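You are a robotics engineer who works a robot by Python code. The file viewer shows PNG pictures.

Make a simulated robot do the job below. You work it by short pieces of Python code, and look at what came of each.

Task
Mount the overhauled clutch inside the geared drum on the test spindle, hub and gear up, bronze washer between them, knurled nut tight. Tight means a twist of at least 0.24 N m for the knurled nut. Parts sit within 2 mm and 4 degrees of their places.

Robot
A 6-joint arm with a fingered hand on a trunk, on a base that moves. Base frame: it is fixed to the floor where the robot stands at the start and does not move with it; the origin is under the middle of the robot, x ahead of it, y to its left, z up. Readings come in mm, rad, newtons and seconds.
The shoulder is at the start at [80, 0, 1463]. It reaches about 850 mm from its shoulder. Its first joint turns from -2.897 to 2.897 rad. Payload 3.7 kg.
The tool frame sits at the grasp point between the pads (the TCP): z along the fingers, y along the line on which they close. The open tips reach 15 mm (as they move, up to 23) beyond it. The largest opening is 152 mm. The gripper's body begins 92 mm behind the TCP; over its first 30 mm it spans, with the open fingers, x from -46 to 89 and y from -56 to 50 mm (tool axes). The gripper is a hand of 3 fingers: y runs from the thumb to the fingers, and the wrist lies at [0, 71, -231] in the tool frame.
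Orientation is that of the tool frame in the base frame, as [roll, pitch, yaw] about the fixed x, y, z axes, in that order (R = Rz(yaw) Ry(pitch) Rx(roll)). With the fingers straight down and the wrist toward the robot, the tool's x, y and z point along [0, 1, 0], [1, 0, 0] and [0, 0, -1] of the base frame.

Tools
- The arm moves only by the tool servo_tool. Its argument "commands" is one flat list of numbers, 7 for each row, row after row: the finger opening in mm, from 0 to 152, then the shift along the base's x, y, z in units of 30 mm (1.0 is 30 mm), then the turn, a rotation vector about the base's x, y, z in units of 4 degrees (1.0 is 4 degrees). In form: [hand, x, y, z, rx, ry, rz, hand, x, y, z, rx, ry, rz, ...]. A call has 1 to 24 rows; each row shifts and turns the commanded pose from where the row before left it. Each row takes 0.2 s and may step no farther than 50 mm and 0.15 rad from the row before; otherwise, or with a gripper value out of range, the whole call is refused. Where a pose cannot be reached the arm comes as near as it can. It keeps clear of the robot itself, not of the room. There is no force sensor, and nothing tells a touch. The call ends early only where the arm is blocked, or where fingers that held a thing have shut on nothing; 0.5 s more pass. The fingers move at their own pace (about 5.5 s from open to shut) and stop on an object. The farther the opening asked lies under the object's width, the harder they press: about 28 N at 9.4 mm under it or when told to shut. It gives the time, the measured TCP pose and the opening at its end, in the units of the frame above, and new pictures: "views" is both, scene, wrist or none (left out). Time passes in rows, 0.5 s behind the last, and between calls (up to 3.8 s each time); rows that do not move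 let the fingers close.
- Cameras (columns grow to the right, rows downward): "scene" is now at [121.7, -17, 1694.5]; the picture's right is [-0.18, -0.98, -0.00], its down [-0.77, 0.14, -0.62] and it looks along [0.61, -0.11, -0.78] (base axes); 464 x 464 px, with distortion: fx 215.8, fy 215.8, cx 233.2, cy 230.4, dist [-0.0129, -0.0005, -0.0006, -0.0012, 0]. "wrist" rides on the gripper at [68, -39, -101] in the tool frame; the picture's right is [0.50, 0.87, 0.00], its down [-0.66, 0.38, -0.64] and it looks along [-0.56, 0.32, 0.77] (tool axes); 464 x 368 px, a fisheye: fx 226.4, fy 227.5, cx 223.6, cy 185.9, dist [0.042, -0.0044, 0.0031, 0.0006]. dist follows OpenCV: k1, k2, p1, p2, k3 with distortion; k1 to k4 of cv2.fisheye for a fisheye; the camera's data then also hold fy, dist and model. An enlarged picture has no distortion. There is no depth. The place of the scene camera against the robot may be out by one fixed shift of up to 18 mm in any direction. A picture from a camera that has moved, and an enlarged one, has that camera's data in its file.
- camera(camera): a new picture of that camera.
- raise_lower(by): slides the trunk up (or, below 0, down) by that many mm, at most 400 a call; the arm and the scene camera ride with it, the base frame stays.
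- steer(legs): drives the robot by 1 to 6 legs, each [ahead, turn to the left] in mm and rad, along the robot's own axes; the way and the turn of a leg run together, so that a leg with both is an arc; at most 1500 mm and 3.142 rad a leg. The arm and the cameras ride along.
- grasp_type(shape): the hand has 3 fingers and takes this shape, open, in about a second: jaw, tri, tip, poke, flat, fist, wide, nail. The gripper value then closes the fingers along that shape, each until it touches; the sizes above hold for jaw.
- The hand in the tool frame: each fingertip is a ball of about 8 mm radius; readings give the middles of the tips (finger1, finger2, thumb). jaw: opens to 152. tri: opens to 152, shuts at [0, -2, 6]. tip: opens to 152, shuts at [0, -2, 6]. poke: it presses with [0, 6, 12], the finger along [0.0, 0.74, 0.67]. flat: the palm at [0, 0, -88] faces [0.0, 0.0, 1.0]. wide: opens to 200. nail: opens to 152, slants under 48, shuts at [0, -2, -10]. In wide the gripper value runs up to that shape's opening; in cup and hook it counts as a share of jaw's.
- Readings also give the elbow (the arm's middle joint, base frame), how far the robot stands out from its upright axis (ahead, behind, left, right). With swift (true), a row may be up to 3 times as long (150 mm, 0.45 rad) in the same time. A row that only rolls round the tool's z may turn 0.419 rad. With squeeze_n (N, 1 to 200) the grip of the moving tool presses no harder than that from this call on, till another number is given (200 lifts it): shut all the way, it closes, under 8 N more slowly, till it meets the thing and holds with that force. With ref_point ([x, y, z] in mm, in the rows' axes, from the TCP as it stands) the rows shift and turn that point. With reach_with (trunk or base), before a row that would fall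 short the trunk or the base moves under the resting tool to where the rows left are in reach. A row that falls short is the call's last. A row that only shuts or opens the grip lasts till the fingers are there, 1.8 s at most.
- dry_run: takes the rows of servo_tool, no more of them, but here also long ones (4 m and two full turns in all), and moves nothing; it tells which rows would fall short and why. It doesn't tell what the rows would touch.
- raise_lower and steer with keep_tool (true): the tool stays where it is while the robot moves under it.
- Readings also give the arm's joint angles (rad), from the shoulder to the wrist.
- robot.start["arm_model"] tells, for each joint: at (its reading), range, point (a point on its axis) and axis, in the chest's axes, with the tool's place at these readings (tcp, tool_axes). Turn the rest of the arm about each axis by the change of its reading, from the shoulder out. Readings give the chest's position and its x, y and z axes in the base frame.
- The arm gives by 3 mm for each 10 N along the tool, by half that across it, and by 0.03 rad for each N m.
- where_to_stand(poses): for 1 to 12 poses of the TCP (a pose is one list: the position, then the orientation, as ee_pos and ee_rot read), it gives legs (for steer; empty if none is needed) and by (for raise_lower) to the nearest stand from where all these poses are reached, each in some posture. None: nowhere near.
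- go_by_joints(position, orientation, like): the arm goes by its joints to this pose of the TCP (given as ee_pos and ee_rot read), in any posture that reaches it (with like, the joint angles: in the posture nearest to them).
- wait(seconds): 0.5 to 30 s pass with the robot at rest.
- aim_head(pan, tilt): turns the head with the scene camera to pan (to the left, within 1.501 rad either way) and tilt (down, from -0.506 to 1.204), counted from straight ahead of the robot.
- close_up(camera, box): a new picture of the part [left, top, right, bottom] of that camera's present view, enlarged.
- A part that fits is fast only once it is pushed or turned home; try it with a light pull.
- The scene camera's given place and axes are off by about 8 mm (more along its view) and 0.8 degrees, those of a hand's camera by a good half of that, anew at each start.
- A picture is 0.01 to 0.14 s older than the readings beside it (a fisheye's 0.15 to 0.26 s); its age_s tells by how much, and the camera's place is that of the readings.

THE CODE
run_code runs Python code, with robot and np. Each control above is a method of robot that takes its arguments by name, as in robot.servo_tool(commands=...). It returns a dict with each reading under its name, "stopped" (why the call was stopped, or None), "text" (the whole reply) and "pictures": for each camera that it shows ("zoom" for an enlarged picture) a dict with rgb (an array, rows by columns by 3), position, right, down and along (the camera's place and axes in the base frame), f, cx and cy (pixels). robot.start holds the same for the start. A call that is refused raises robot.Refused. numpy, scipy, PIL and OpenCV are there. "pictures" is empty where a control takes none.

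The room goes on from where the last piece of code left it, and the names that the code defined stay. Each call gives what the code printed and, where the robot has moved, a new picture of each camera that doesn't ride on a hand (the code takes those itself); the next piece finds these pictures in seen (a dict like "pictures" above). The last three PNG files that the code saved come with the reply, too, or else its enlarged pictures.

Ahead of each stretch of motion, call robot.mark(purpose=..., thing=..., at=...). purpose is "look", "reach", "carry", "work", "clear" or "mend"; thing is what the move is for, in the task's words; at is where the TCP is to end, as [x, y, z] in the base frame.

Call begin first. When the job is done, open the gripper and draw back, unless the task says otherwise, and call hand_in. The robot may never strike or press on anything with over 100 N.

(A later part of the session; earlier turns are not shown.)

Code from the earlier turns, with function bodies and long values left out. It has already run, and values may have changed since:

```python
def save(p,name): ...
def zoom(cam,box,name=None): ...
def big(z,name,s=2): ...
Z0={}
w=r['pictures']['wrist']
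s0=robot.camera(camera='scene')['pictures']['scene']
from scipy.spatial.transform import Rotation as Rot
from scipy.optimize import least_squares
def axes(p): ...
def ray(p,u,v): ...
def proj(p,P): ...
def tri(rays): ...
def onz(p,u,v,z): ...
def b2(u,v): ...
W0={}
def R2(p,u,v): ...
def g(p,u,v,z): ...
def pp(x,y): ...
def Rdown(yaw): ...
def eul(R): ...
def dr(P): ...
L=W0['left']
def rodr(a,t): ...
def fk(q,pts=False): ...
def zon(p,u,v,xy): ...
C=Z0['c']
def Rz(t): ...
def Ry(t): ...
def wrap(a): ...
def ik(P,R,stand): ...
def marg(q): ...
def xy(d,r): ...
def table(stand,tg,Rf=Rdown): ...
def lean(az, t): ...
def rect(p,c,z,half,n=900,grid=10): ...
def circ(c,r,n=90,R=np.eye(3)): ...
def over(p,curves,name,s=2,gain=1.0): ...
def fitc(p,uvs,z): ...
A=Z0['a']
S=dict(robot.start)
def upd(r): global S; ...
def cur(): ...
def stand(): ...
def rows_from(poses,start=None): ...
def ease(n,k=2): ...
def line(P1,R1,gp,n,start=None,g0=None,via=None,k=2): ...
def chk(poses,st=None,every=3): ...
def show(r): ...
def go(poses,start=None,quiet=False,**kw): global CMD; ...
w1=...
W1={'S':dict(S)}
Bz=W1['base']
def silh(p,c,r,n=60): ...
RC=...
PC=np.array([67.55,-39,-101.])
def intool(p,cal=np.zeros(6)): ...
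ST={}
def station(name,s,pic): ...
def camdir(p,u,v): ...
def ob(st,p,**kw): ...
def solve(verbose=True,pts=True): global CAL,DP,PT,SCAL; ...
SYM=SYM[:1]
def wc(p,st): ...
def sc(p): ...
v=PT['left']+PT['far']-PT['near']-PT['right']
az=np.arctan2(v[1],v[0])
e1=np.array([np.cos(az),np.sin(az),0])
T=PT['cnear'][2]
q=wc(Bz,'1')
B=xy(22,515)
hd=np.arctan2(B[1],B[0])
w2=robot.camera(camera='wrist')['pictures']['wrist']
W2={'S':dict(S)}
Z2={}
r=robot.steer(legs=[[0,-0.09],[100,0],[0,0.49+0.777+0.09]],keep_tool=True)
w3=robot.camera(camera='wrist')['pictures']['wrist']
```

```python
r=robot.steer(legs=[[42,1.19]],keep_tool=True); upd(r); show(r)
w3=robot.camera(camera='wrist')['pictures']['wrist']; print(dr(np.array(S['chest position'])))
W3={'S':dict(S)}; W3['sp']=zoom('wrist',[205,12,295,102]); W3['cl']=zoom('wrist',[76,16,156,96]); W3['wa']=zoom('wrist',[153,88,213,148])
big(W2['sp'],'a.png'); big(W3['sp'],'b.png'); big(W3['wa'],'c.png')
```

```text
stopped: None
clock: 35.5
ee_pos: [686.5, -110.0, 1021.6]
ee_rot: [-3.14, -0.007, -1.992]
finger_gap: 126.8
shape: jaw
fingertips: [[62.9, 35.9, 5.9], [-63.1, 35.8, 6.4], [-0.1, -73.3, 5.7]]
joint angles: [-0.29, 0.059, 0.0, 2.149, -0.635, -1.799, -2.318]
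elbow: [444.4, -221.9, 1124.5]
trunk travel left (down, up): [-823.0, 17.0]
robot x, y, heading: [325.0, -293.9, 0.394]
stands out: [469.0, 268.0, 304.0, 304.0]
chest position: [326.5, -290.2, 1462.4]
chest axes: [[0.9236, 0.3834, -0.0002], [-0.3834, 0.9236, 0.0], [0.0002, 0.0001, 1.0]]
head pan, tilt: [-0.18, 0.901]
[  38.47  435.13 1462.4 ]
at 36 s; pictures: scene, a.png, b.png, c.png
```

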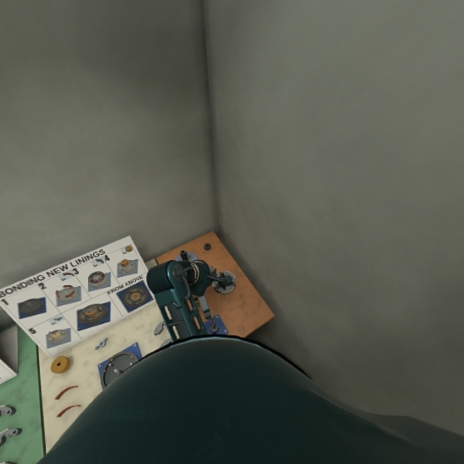

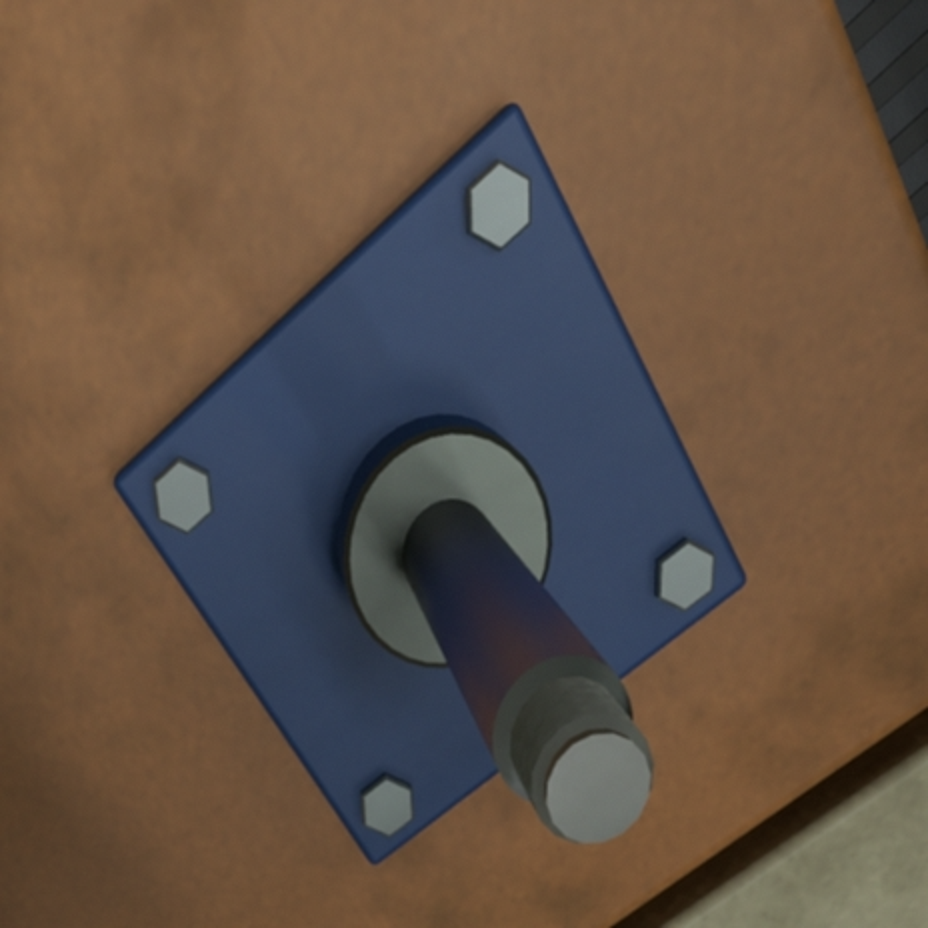

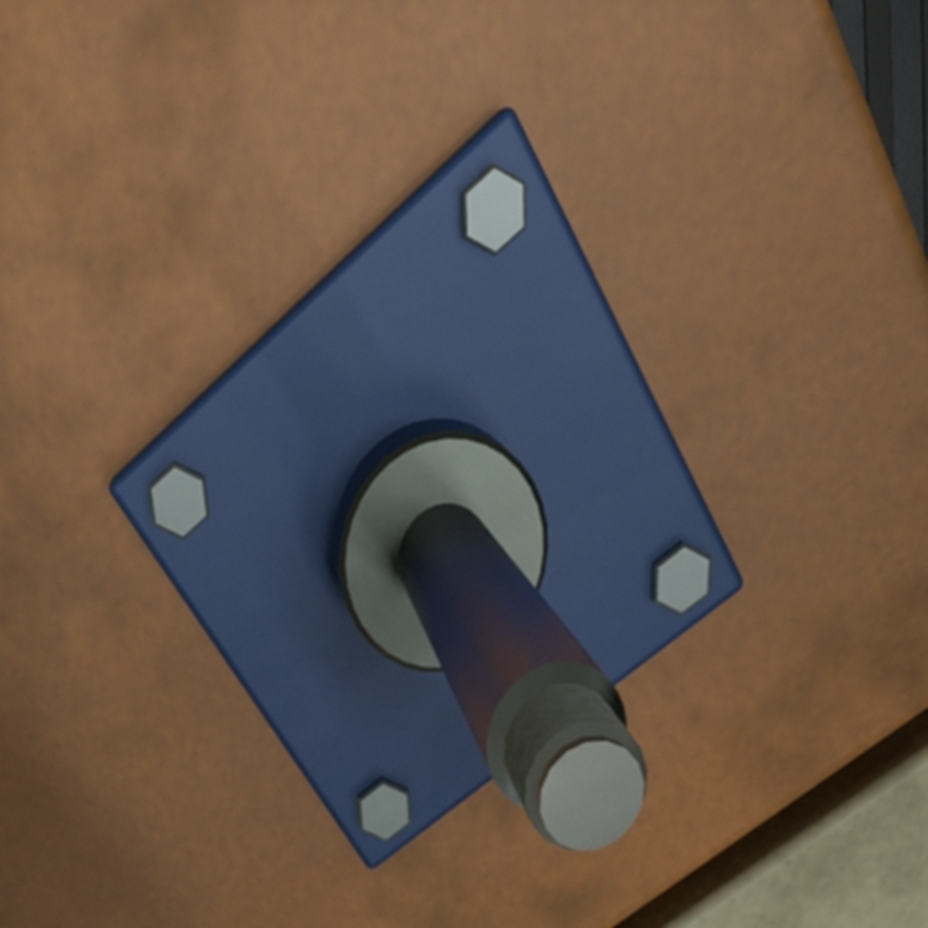

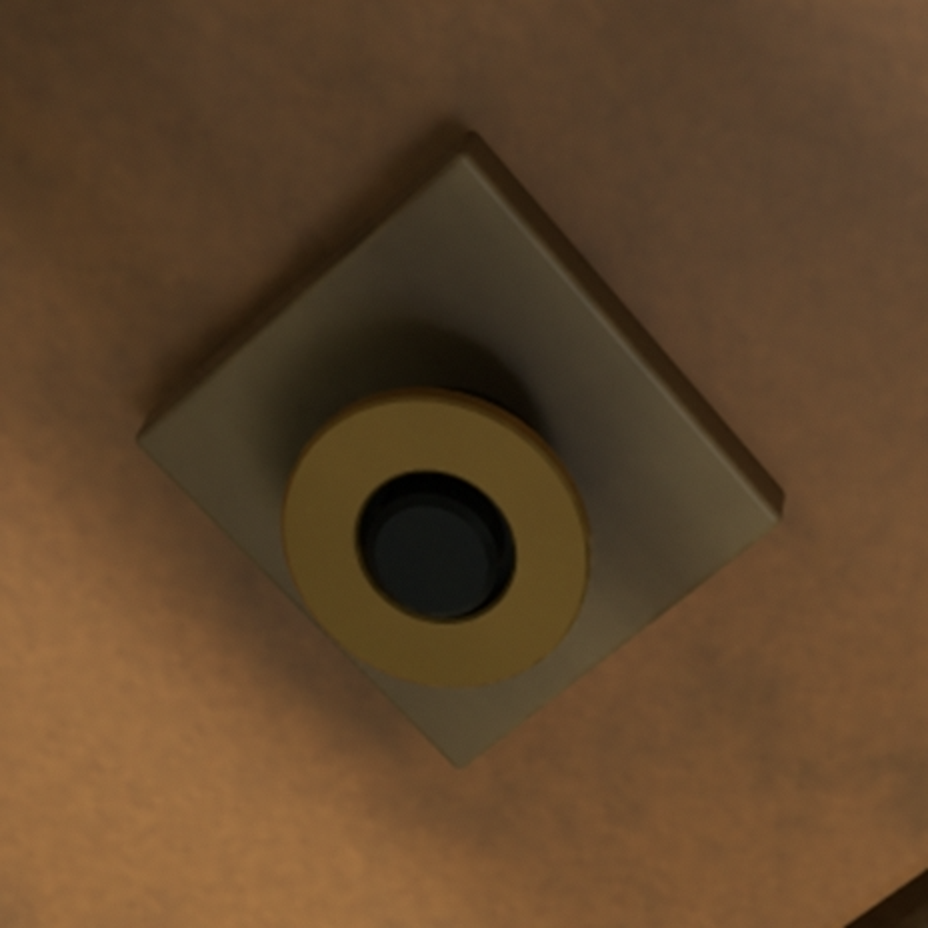

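```python
station('2',W2['S'],w2); station('3',W3['S'],w3)
ob('2',W2['sp'],near=(686,576),left=(387,806),right=(500,205),far=(183,496),top=(598,787))
ob('3',W3['sp'],near=(681.5,579),left=(384,810),right=(494.5,210),far=(179,501),top=(592,795.5))
ob('3',W3['wa'],peg=(434,561,2))
ob('s2',Z2['hand'],nut=(151,97,1.5),hub=(684,77,1.5),h3=(623,217,1.5),p3=(696,196,1.5),p1=(586,69,1.5),top=(812,453,1.5))
solve()
T=PT['cnear'][2]
cd,_=fitc(sc(A),[(215,770),(270,832),(340,864),(420,873),(500,860),(580,823),(650,755),(681,680)],T); print('drum',cd,_, zon(sc(A),366,326,cd[:2]))
tg={'clutch':[836,-151,808],'clutch_hi':[760,-150,1010],'washer':[738,-56,822],'drum':[cd[0],cd[1],890],'drum_hi':[760,-60,1070],'nut':[1006,-30,805],'sp_hi':[647,-155,1070],'sp_cl':[647,-155,990],'sp_top':[647,-155,955],'sp_lo':[647,-155,850]}
st=stand()
for H in [1463,1400,1300,1150]: table(st[:3]+[H],tg)
```

```text
cost 38.893180604708505 cal [ 8.22 -4.62 -8.91] [-0.05 -0.27  0.22] sd [0.26 4.37 5.24] [0.08 0.09 0.06] cam in tool [  79.69  -36.52 -104.86]
scene [-1.03 10.69 11.47] [0.43 1.34 0.57]
{0: (array([ 10.3 , -72.16, -46.49]), array([ 10.3 , -71.38, -46.51]))}
0 true-ee [0.13 1.16 1.05] true-cam [-0.28  0.51  0.08] true-fk [-0.62  0.91  0.96] [ 0.02 -0.03 -0.05]
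1 true-ee [ 2.27 -0.56 -0.15] true-cam [-1.08 -1.06  0.55] true-fk [ 1.24 -0.61  1.25] [-0.26  0.06 -0.  ]
2 true-ee [0.28 0.79 0.3 ] true-cam [ 0.39 -0.83 -0.64] true-fk [0.09 0.26 0.9 ] [ 0.03 -0.07  0.01]
3 true-ee [-0.52  0.58 -0.15] true-cam [-1.42  0.49 -0.86] true-fk [-0.65 -0.47  0.56] [0.17 0.04 0.02]
near [ 603.48 -154.84  807.5 ] [0.6  0.88 6.79]
left [ 648.49 -112.76  807.51] [0.62 0.96 6.79]
right [ 645.58 -199.86  807.5 ] [0.61 0.87 6.79]
far [ 690.64 -157.77  807.5 ] [0.64 0.94 6.79]
top [ 647.05 -156.31  960.23] [0.6  0.91 6.78]
peg [738.34 -57.14 822.72] [0.87 1.26 6.89]
h1 [ 879.32 -157.24  818.94] [1.27 1.16 6.91]
h2 [ 810.76 -187.25  818.95] [0.99 1.06 6.91]
h3 [ 819.24 -112.68  818.95] [1.03 1.16 6.91]
p1 [ 873.39 -131.79  822.22] [1.29 1.2  6.92]
p2 [ 837.21 -193.2   822.21] [1.12 1.08 6.92]
p3 [ 801.7  -131.89  822.21] [0.99 1.11 6.92]
hub [ 835.67 -152.63  830.09] [1.06 1.1  6.86]
nut [1006.26  -31.72  812.11] [1.91 1.5  6.97]
db1 [883.79  64.15 837.99] [1.12 1.38 6.83]
db2 [868.93  14.35 837.98] [1.05 1.3  6.83]
cfar [1115.5   -30.72  794.07] [3.15 2.03 6.94]
cnear [ 530.12 -153.55  794.03] [0.85 1.04 6.9 ]
shoe [529.76 -85.52 815.05] [0.97 1.38 6.97]
led [ -77.64 -190.51  246.64] [3.95 1.41 8.94]
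shoe2 [574.75 -40.05 815.73] [0.76 1.08 6.82]
[('0', 'cnear', 1.7), ('0', 'hub', 1.8), ('1', 'peg', 2.0)]
drum [891.71  35.28  54.89] 0.5766297487938914 [891.72  35.23 912.  ]
           -180  -150  -120  -90   -60   -30   0     30    60    90    120   150    [326.5, -290.2, np.float64(0.39346806390339434), 1463]
clutch     _______1111BBBBBBBB1..11BBBBBBBB1111____________________________________
clutch_hi  ......11111111111111....11111111111111..................................
washer     111111111111111111BBBB11..11BBBB11111111111111111111__________________11
drum       ________________________________________________________________________
drum_hi    ..........111111111111.....11111111111..................................
nut        ________________________________________________________________________
sp_hi      .............1111111......1111111.......................................
sp_cl      ........1111111111111....1111111111111..................................
sp_top     ......1111111111111111...111111111111111................................
sp_lo      1111111111111111111B11..11B11111111111111111111........................1
           -180  -150  -120  -90   -60   -30   0     30    60    90    120   150    [326.5, -290.2, np.float64(0.39346806390339434), 1400]
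clutch     11111111111111111B11...11B1111111111111111111________________________111
clutch_hi  .........11111111111....1111111111......................................
washer     11111111111111111111111...1111111111111111111111111....................1
drum       _____________1111111B11...1111111111____________________________________
drum_hi    ...............111111......111111.......................................
nut        ________________________________________________________________________
sp_hi      ........................................................................
sp_cl      ............111111111....111111111......................................
sp_top     ..........11111111111....111111111111...................................
sp_lo      ....111111111111111111..1111111111111111111.............................
           -180  -150  -120  -90   -60   -30   0     30    60    90    120   150    [326.5, -290.2, np.float64(0.39346806390339434), 1300]
clutch     11111111111111111111...11111111111111111111.............................
clutch_hi  ........................................................................
washer     .......1111111111111111...11111111111111111.............................
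drum       ______11111111111111111...11111111111111111_____________________________
drum_hi    ........................................................................
nut        ________________________________________________________________________
sp_hi      ........................................................................
sp_cl      ........................................................................
sp_top     ........................................................................
sp_lo      .........111111111111....111111111111...................................
           -180  -150  -120  -90   -60   -30   0     30    60    90    120   150    [326.5, -290.2, np.float64(0.39346806390339434), 1150]
clutch     .........1111111111.....1111111111......................................
clutch_hi  ........................................................................
washer     .................11111......1111........................................
drum       __.....111111111111111.....1111111111111111.....________________________
drum_hi    ........................................................................
nut        ______________1111111...1111111_________________________________________
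sp_hi      ........................................................................
sp_cl      ........................................................................
sp_top     ........................................................................
sp_lo      ........................................................................
at 36 s; pictures: none, as the robot has not moved
```

```python
dz=-100.5-(PC+RC@CAL[:3])[2]
def fixz(z=-100.5):
    global CAL,SCAL,T
    dz=z-(PC+RC@CAL[:3])[2]; CAL=CAL.copy(); CAL[:3]+=RC.T@[0,0,dz]
    for k in PT: PT[k]=PT[k]-[0,0,dz]
    SCAL=SCAL.copy(); SCAL[:3]+=axes(s0).T@[0,0,-dz]; T=PT['cnear'][2]
fixz(); print(T,PT['hub'],PT['top'])
q=wc(W1['cl'],'1')
c,_=fitc(q,[(262,199),(200,285),(181,400),(197,510),(240,602),(435,819),(520,857),(610,871),(690,855),(746,817),(523,197)],PT['h1'][2]); print(c,_)
for uv in [(262,199),(240,602),(435,819),(746,817),(523,197),(808,596)]:
    P=g(q,*uv,PT['h1'][2]); print(round(np.degrees(np.arctan2(P[1]-c[1],P[0]-c[0]))),end=' ')
RG=Rdown(np.radians(-112))
ps=line([835.7,-152.6,872],RG,130,9,via=[[800,-142,1000]]); chk(ps)
t=robot.dry_run(commands=rows_from(ps))['text']; print(t)
if 'would fall short' not in t:
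    robot.mark(purpose='reach',thing='clutch',at=[836,-153,811])
    r=go(ps); w4=robot.camera(camera='wrist')['pictures']['wrist']; big(w4,'a.png'); W4={'S':dict(S)}; station('4',S,w4)
```

```text
789.6706661695837 [ 835.67 -152.63  825.73] [ 647.05 -156.31  955.87]
[ 837.16 -152.05   51.51] 0.4736156394745805
-61 12 60 132 -108 180 0 [ 698.13 -113.28 1019.06] [-0.25  0.07  2.12 -0.62 -1.77 -2.34] 0.24 362
3 [ 772.11 -134.24  981.3 ] [-0.07  0.17  1.84 -0.52 -1.52 -2.38] 0.48 425
6 [ 823.72 -149.08  906.86] [ 0.03  0.25  1.44 -0.5  -1.19 -2.32] 0.68 503
8 [ 835.7 -152.6  872. ] [ 0.05  0.29  1.24 -0.52 -1.04 -2.26] 0.74 533
every row is in reach
fingertips at the last pose, as now bent (base frame): [[778.0, -197.0, 866.0], [826.0, -80.0, 866.0], [903.0, -180.0, 866.0]]
stopped: None
clock: 37.8
ee_pos: [836.2, -152.2, 872.3]
ee_rot: [-3.14, -0.004, -1.96]
finger_gap: 126.8
shape: jaw
fingertips: [[62.9, 35.9, 5.9], [-63.1, 35.8, 6.4], [-0.1, -73.3, 5.7]]
joint angles: [0.042, 0.298, 0.0, 1.236, -0.527, -1.045, -2.248]
elbow: [522.8, -213.6, 1147.3]
joints allow a turn about the tool's z of: [1.396, -0.524]
trunk travel left (down, up): [-823.0, 17.0]
robot x, y, heading: [325.0, -293.9, 0.394]
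stands out: [593.0, 268.0, 304.0, 304.0]
chest position: [326.3, -290.2, 1462.4]
chest axes: [[0.9238, 0.3828, -0.0001], [-0.3828, 0.9238, 0.0], [0.0, 0.0001, 1.0]]
head pan, tilt: [-0.18, 0.901]
err [0.5 0.4 0.3] [-0.25  0.   -0.3 ]
at 38 s; pictures: scene, a.png
```

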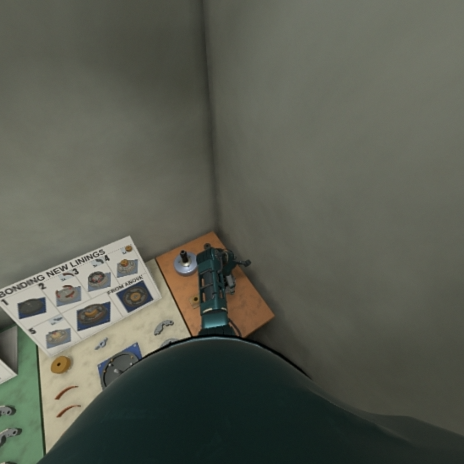

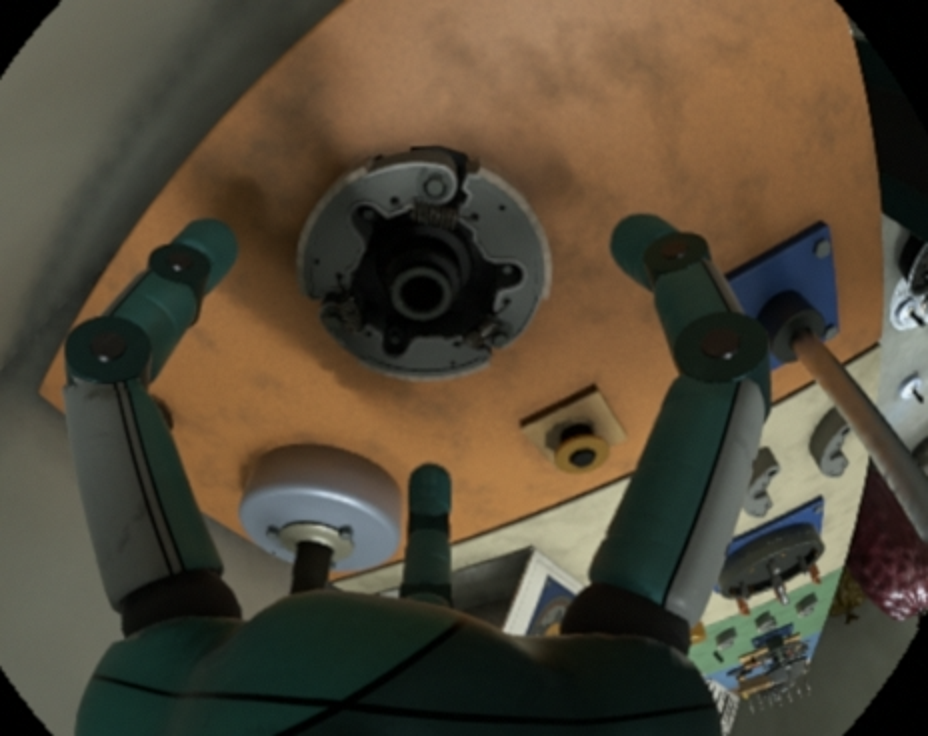

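```python
W4['cl']=zoom('wrist',[145,65,280,200]); over(W4['cl'],[],'a.png',gain=1.5)
W4['wa']=zoom('wrist',[256,184,318,246]); over(W4['wa'],[],'b.png',gain=1.3)
W4['sp']=zoom('wrist',[350,100,464,290]); over(W4['sp'],[],'c.png',gain=1.2)
W4['drum']=zoom('wrist',[115,215,205,305])
Z4={'drum':zoom('scene',[166,241,206,281])}
```

```text
at 38 s; pictures: a.png, b.png, c.png
```

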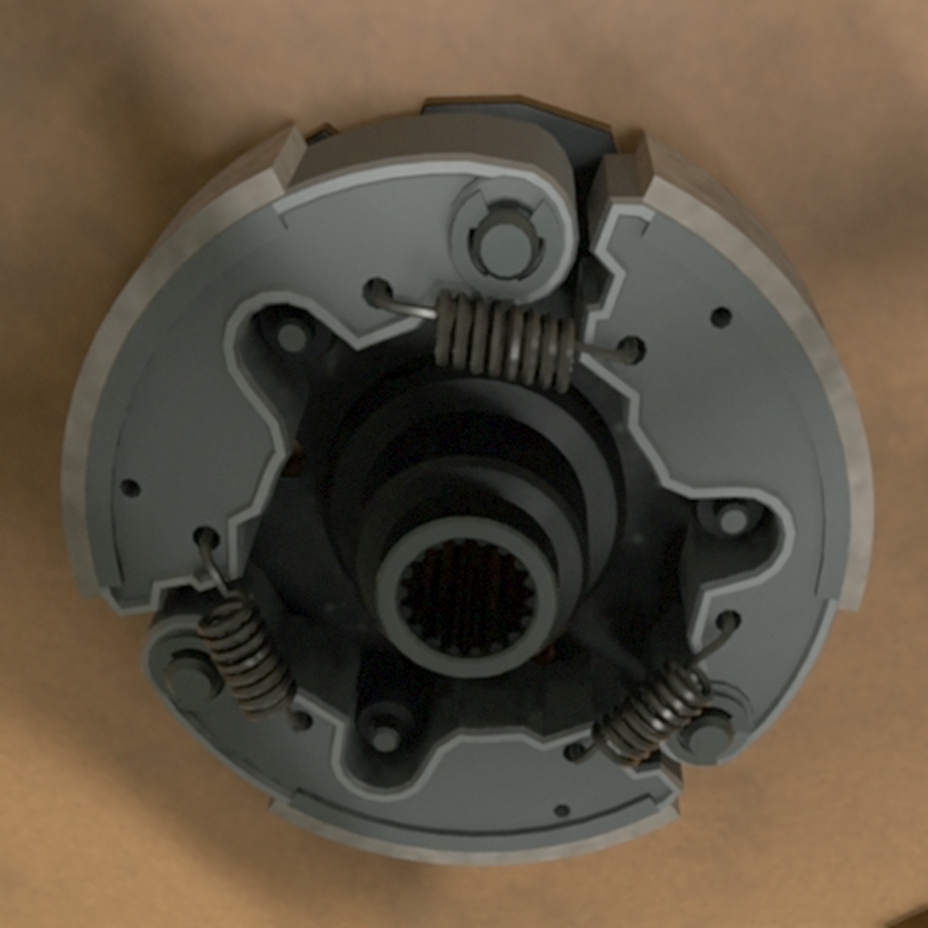

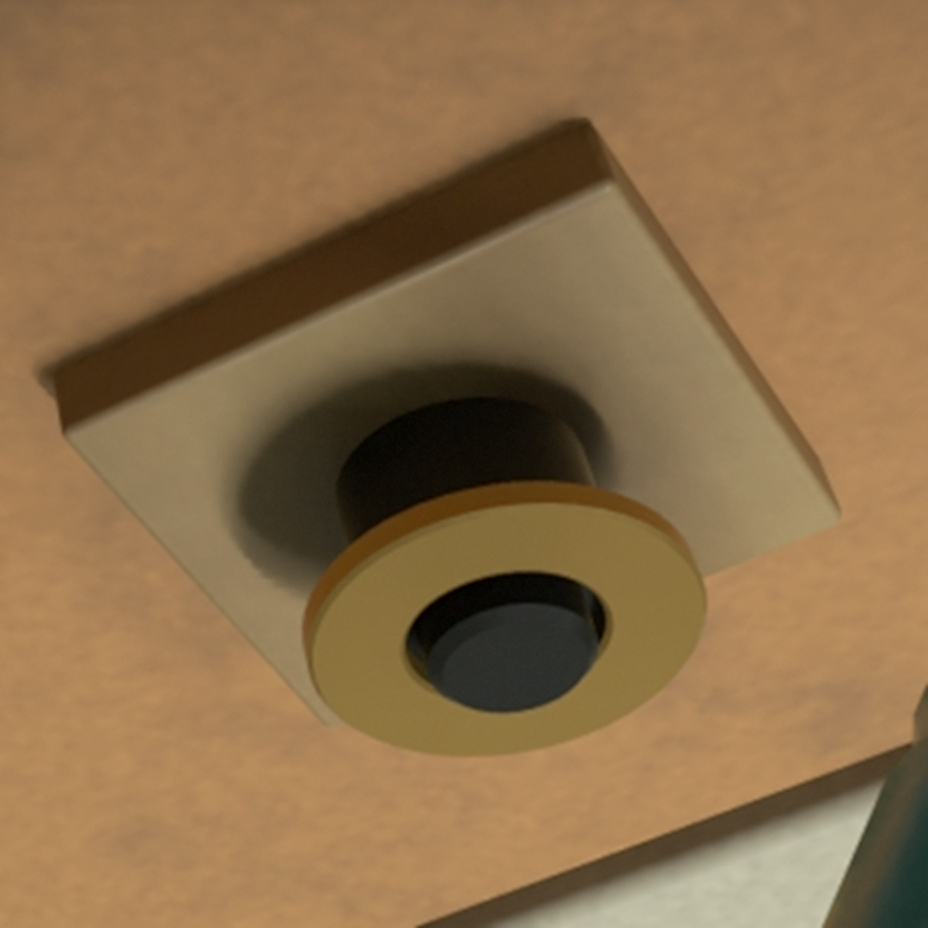

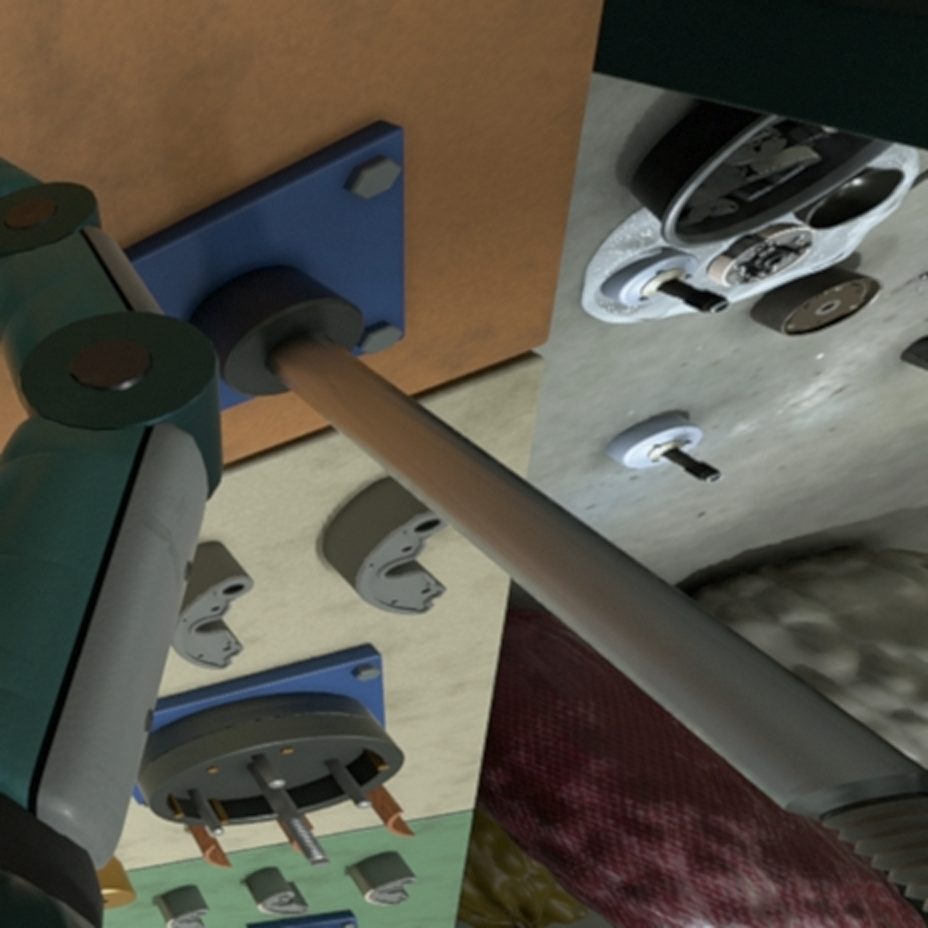

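```python
ob('4',W4['cl'],h1=(130,488),h2=(721,317),h3=(562,810.5),p1=(190,685),p2=(506,250),p3=(709,743),hub=(467,600,1.5))
ob('4',W4['wa'],peg=(513,667,2))
ob('4',W4['sp'],right=(377,180,1.5),near=(383,338,2),shoe=(427,526,2),shoe2=(232,589,2))
solve(); fixz()
print(T,PT['hub'],PT['top'],PT['peg'])
q=wc(W4['cl'],'4'); zt=PT['h1'][2]
c,_=fitc(q,[(270,166),(180,228),(100,328),(62,470),(79,597),(269,812),(370,850),(480,865),(590,852),(680,814),(859,610),(873,500),(835,350),(750,238),(656,176)],zt+.4); print('lining',c,_)
P=g(q,656,176,zt+.4); print('lining bottom',zon(q,641,130,P[:2]))
print('hub outer',fitc(q,[(377,597),(467,517),(557,597),(467,677)],PT['hub'][2]),'inner',fitc(q,[(411,598),(467,549),(525,598),(467,648)],PT['hub'][2]))
q=wc(W4['sp'],'4'); print('collar',zon(q,298,347,PT['top'][:2]))
for n,uv in dict(collar_top=(628,497),collar_bot=(626,537),shoulder=(642,222),top=(645,166)).items(): print(n,zon(sc(C),*uv,PT['top'][:2]))
q=wc(W3['sp'],'3'); sx,sy=PT['top'][:2]; zt0=PT['top'][2]
over(q,[circ([sx,sy,zt0],5,300),circ([sx,sy,zt0-1],6,300),circ([sx,sy,zt0-21],7.7,300),circ([sx,sy,T+25],7.7,300),circ([sx,sy,T+25],17,300)],'a.png')
```

```text
cost 51.421667781159144 cal [ 8.25 -4.55 -9.14] [-0.08 -0.28  0.22] sd [0.24 4.39 5.26] [0.07 0.08 0.06] cam in tool [  79.78  -36.54 -105.07]
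scene [-0.93 11.62 11.26] [0.49 1.31 0.6 ]
{0: (array([ 10.3 , -72.22, -46.67]), array([ 10.3 , -71.44, -46.69]))}
0 true-ee [0.15 1.36 0.8 ] true-cam [-0.26  0.72 -0.17] true-fk [-0.6   1.12  0.7 ] [ 0.02 -0.01 -0.06]
1 true-ee [ 2.64 -0.3  -0.33] true-cam [-0.71 -0.8   0.37] true-fk [ 1.61 -0.35  1.07] [-0.26  0.06  0.02]
2 true-ee [0.66 1.03 0.13] true-cam [ 0.76 -0.59 -0.81] true-fk [0.47 0.5  0.73] [ 0.02 -0.07  0.02]
3 true-ee [-0.15  0.82 -0.29] true-cam [-1.05  0.72 -1.01] true-fk [-0.27 -0.23  0.42] [0.17 0.05 0.04]
4 true-ee [-0.91 -0.41  0.45] true-cam [-0.74 -0.72  1.06] true-fk [-0.29 -1.26  1.38] [ 0.02  0.01 -0.05]
near [ 603.68 -154.55  806.87] [0.55 0.84 6.81]
left [ 648.78 -112.34  806.89] [0.56 0.91 6.81]
right [ 645.88 -199.59  806.89] [0.54 0.84 6.81]
far [ 691.03 -157.43  806.87] [0.56 0.9  6.81]
top [ 647.33 -155.99  959.84] [0.54 0.87 6.81]
peg [738.62 -56.82 823.06] [0.66 1.11 6.83]
h1 [ 880.44 -156.76  817.87] [0.8  1.09 6.83]
h2 [ 811.62 -186.92  817.87] [0.66 1.   6.83]
h3 [ 819.98 -112.27  817.85] [0.69 1.07 6.83]
p1 [ 872.91 -131.78  823.39] [0.79 1.11 6.83]
p2 [ 837.03 -192.84  823.37] [0.7  1.03 6.83]
p3 [ 801.98 -131.37  823.35] [0.66 1.04 6.83]
hub [ 837.29 -152.04  827.95] [0.71 1.05 6.83]
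nut [1006.86  -31.24  811.99] [1.8  1.45 7.  ]
db1 [884.29  64.7  837.86] [1.01 1.33 6.86]
db2 [869.42  14.84 837.85] [0.94 1.25 6.86]
cfar [1116.75  -30.18  793.55] [3.03 1.99 6.96]
cnear [ 530.25 -153.24  793.5 ] [0.83 1.02 6.93]
shoe [529.79 -85.4  814.74] [0.66 0.93 6.83]
led [ -78.51 -190.25  245.2 ] [3.75 1.36 8.8 ]
shoe2 [575.15 -39.47 814.73] [0.65 0.99 6.83]
[('0', 'cnear', 1.7), ('0', 'hub', 2.4), ('1', 'p3', 2.6), ('1', 'peg', 2.2), ('4', 'near', 2.0)]
788.9301361922799 [ 837.29 -152.04  823.38] [ 647.33 -155.99  955.26] [738.62 -56.82 818.49]
lining [ 837.35 -151.81   51.66] 0.43890437150123063
lining bottom [ 822.26 -200.76  793.14]
hub outer (array([ 837.3 , -152.06,   11.23]), np.float64(0.07793180488365081)) inner (array([ 837.2 , -152.16,    7.03]), np.float64(0.03488976912198716))
collar [ 646.76 -157.31  817.91]
collar_top [ 647.36 -155.88  817.8 ]
collar_bot [ 647.36 -155.9   798.87]
shoulder [ 647.38 -155.82  934.51]
top [ 647.37 -155.84  955.75]
at 38 s; pictures: a.png
```

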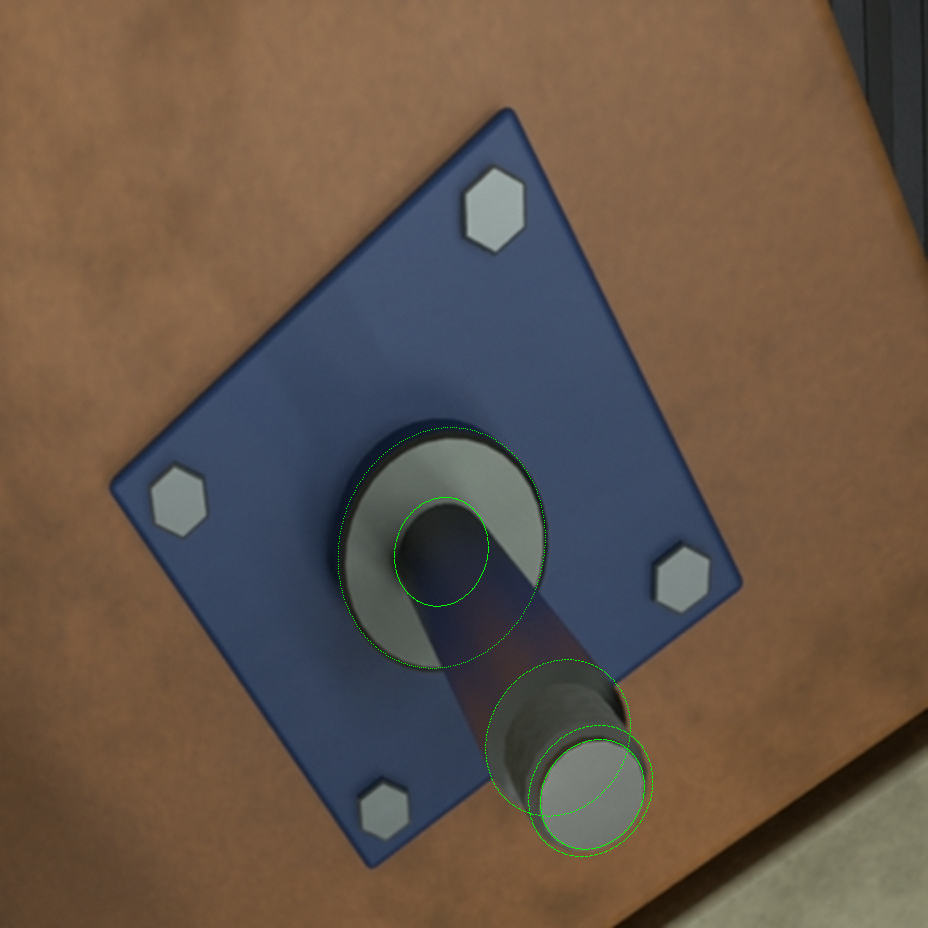

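```python
def true(st): return ST[st]['P']+DP[st][:3],Rot.from_rotvec(DP[st][3:]).as_matrix()@ST[st]['R']
d=np.array([837.3,-152,812.5])-true('4')[0]; print(d)
ps=line(CMD[0]+d,RG,120,5,start=CMD); ps+=[(ps[-1][0],RG,90)]*2
r=go(ps,start=CMD)
def snap(name):
    p=robot.camera(camera='wrist')['pictures']['wrist']; station(name,S,p); return {'S':dict(S),'full':p}
W5=snap('5'); big(W5['full'],'a.png'); W5['cl']=zoom('wrist',[120,85,300,265]); over(W5['cl'],[],'b.png',gain=1.5)
```

```text
[  2.01   0.61 -60.25]
stopped: None
clock: 40.5
ee_pos: [838.3, -151.8, 814.9]
ee_rot: [3.14, 0.003, -1.96]
finger_gap: 96.1
shape: jaw
fingertips: [[49.4, 29.2, 6.0], [-48.3, 28.2, 5.6], [-0.2, -55.7, 6.1]]
joint angles: [0.045, 0.382, 0.0, 0.876, -0.632, -0.812, -2.065]
elbow: [548.4, -205.1, 1158.3]
joints allow a turn about the tool's z of: [0.698, -0.524]
trunk travel left (down, up): [-823.0, 17.0]
robot x, y, heading: [325.0, -293.9, 0.394]
stands out: [594.0, 268.0, 304.0, 304.0]
chest position: [325.3, -291.0, 1463.4]
chest axes: [[0.9238, 0.3828, 0.001], [-0.3828, 0.9238, -0.0001], [-0.001, -0.0003, 1.0]]
head pan, tilt: [-0.18, 0.901]
err [0.59 0.19 3.15] [ 0.19  0.02 -0.3 ]
at 41 s; pictures: scene, a.png, b.png
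```

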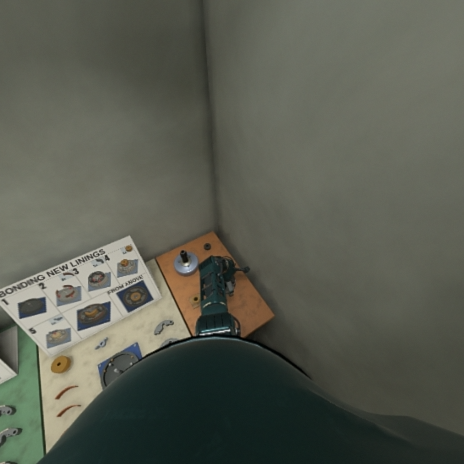

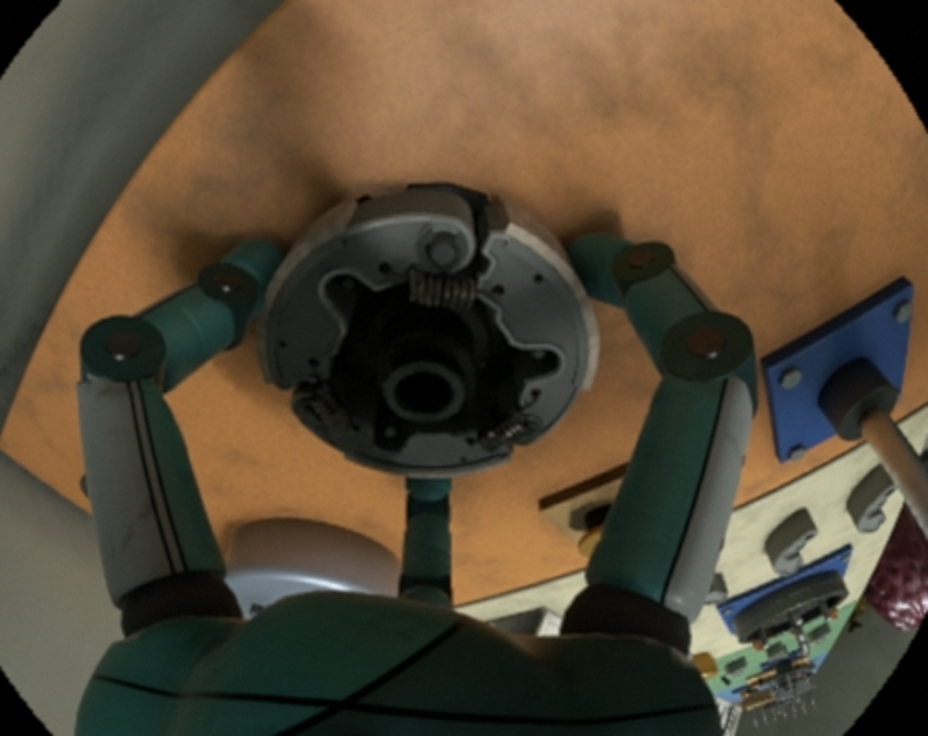

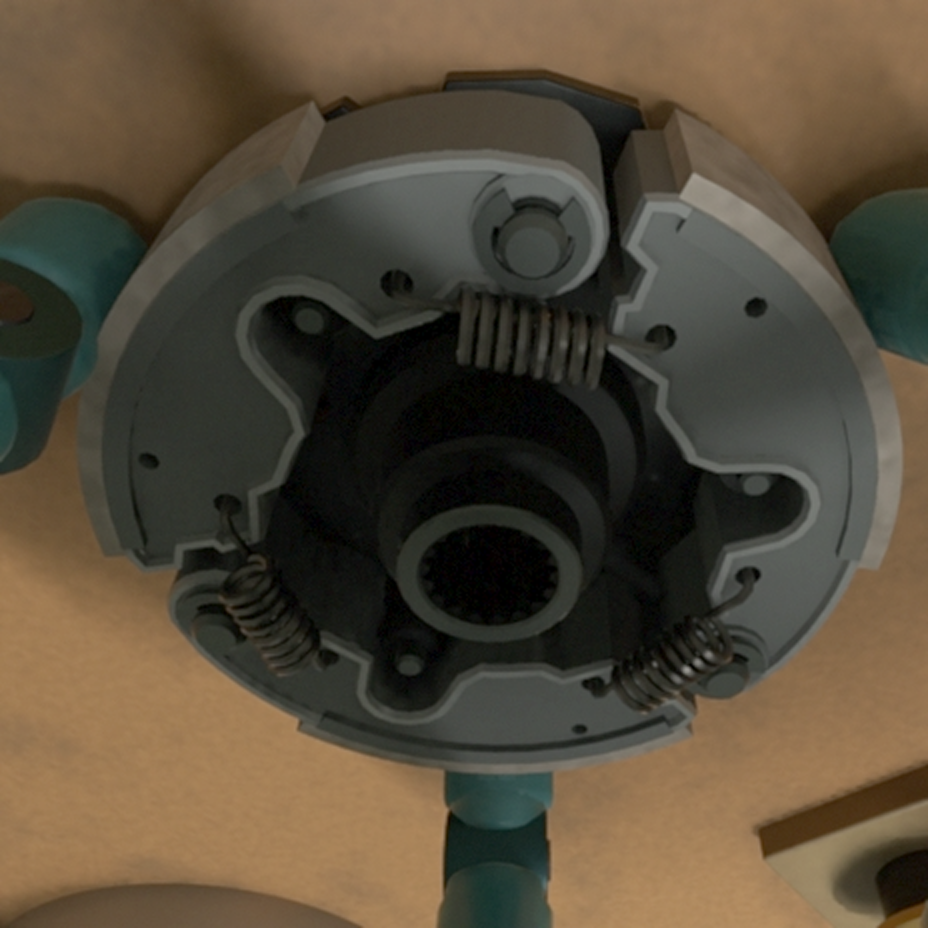

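```python
CLM={k:PT[k]-[837.3,-152,T] for k in ['h1','h2','h3','p1','p2','p3','hub']}
def pnp(q,model,obs,P0,R0):
    ks=list(obs); M=np.array([model[k] for k in ks]); uv=np.array([b2(*obs[k]) for k in ks])
    f=lambda x:(proj(q,M@(Rot.from_rotvec(x[3:]).as_matrix()@R0).T+x[:3])-uv).ravel()
    r=least_squares(f,np.r_[P0,0,0,0],x_scale='jac'); return r.x[:3],Rot.from_rotvec(r.x[3:]).as_matrix()@R0,np.abs(r.fun).max()
q=intool(W5['cl'],CAL)
Pc,Rc,e=pnp(q,CLM,dict(h1=(149,460),h2=(756,307),h3=(580,729),p1=(211,634),p2=(533,250),p3=(724,685),hub=(489,577)),[0,0,24],RG.T); print(Pc,Rc[:,2],e)
W5['th']=zoom('wrist',[85,105,165,185]); W5['f1']=zoom('wrist',[265,100,345,180]); W5['f2']=zoom('wrist',[185,220,245,280])
for k,n in zip(['th','f1','f2'],'abc'):
    q=intool(W5[k],CAL); over(q,[silh(q,t,8,400) for t in S['fingertips']]+[circ(Pc+Rc[:,2]*h,51.66,1500,Rc) for h in (4.2,24.7)],n+'.png',gain=1.8)
```

```text
[ 1.48  0.63 27.19] [-0. -0. -1.] 1.2585671004779897
at 41 s; pictures: a.png, b.png, c.png
```

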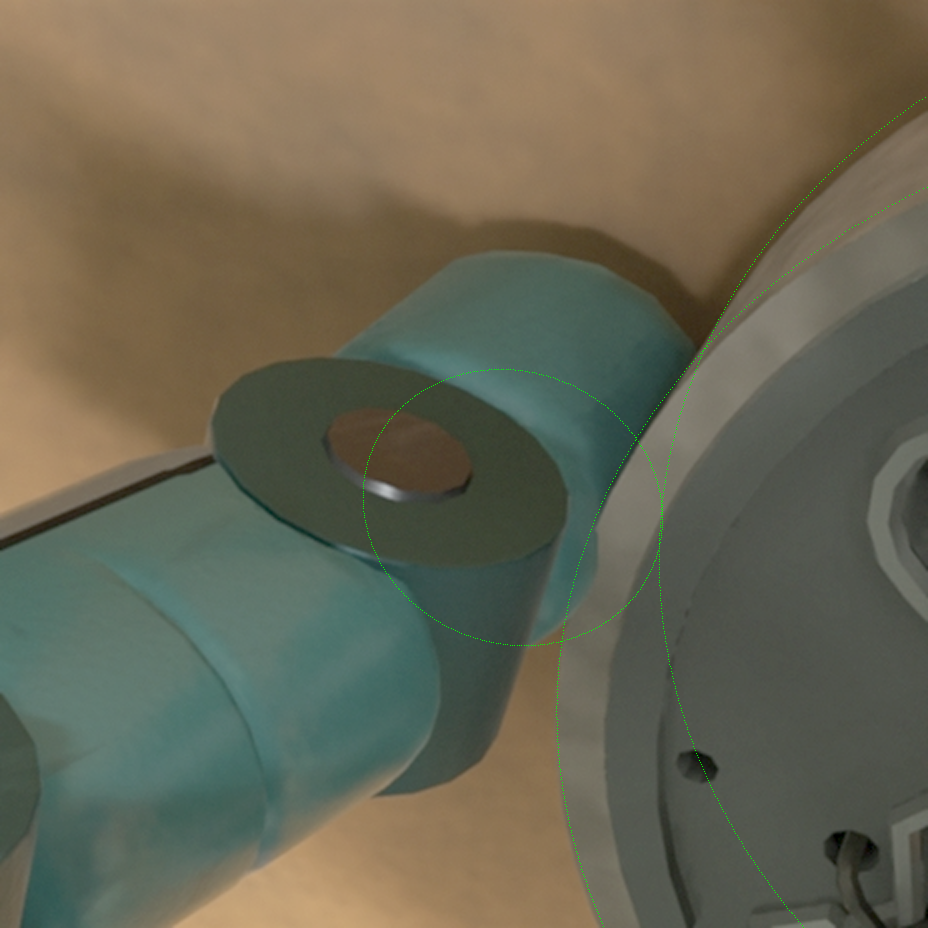

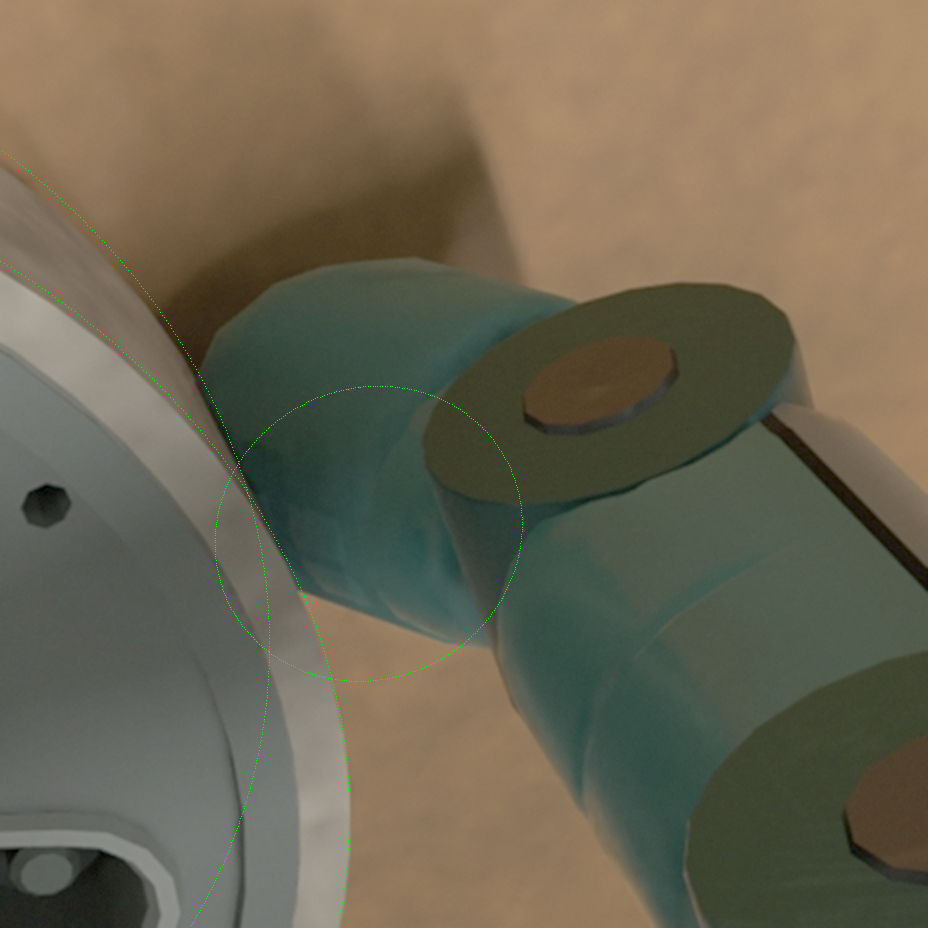

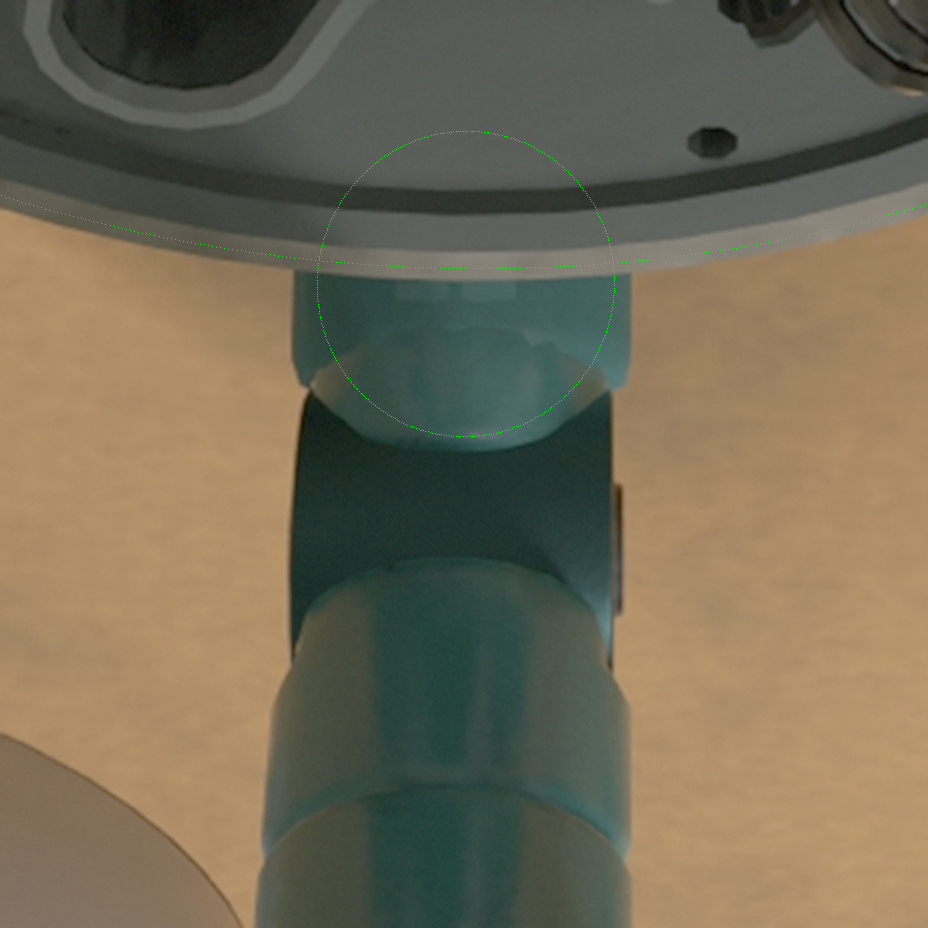

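```python
def fitsph(q,uvs,fix,r=8.3):
    rays=[R2(q,*uv) for uv in uvs]
    f=lambda x:[np.linalg.norm(np.cross(fix(x)-o,d))-r for o,d in rays]
    s=least_squares(f,[70,3]); return s.x,np.abs(s.fun).max()
TH=lambda x:np.array([0,-x[0],x[1]]); F1=lambda x:np.array([x[0]*.866,x[0]*.5,x[1]]); F2=lambda x:np.array([-x[0]*.866,x[0]*.5,x[1]])
def fs(q,uvs,F,x0,r=8.3):
    rays=[R2(q,*uv) for uv in uvs]
    s=least_squares(lambda x:[np.linalg.norm(np.cross(F(x)-o,d))-r for o,d in rays],x0); return s.x,round(float(np.abs(s.fun).max()),2)
print('open f1',fs(intool(W0['legs'],CAL),[(308,790),(320,760),(350,737),(385,728),(422,731)],F1,[84,5]))
print('open th',fs(intool(W0['left'],CAL),[(578,714),(600,712),(622,719),(637,735),(641,752)],TH,[84,5]))
print('130 f1',fs(intool(W1['f1'],CAL),[(84,335),(97,275),(135,232),(200,206),(272,206)],F1,[72,5]))
print('130 th',fs(intool(W1['th'],CAL),[(700,268),(750,263),(810,281),(855,318),(875,375)],TH,[72,5]))
print('grip f1',fs(intool(W5['f1'],CAL),[(198,372),(218,330),(272,285),(330,264),(415,258)],F1,[60,12]))
print('grip th',fs(intool(W5['th'],CAL),[(462,259),(520,251),(598,265),(650,298),(695,348)],TH,[60,12]))
for k,n in zip(['legs','left'],'ab'):
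    q=intool(W0[k],CAL); over(q,[silh(q,t,8,400) for t in robot.start['fingertips']],n+'.png',gain=1.8)
```

```text
open f1 (array([85.63, 18.28]), 0.9)
open th (array([86.35, 19.45]), 0.69)
130 f1 (array([74.32, 18.63]), 0.89)
130 th (array([75.05, 19.52]), 0.9)
grip f1 (array([59.72, 18.98]), 0.47)
grip th (array([58.05, 19.63]), 0.53)
at 41 s; pictures: a.png, b.png
```

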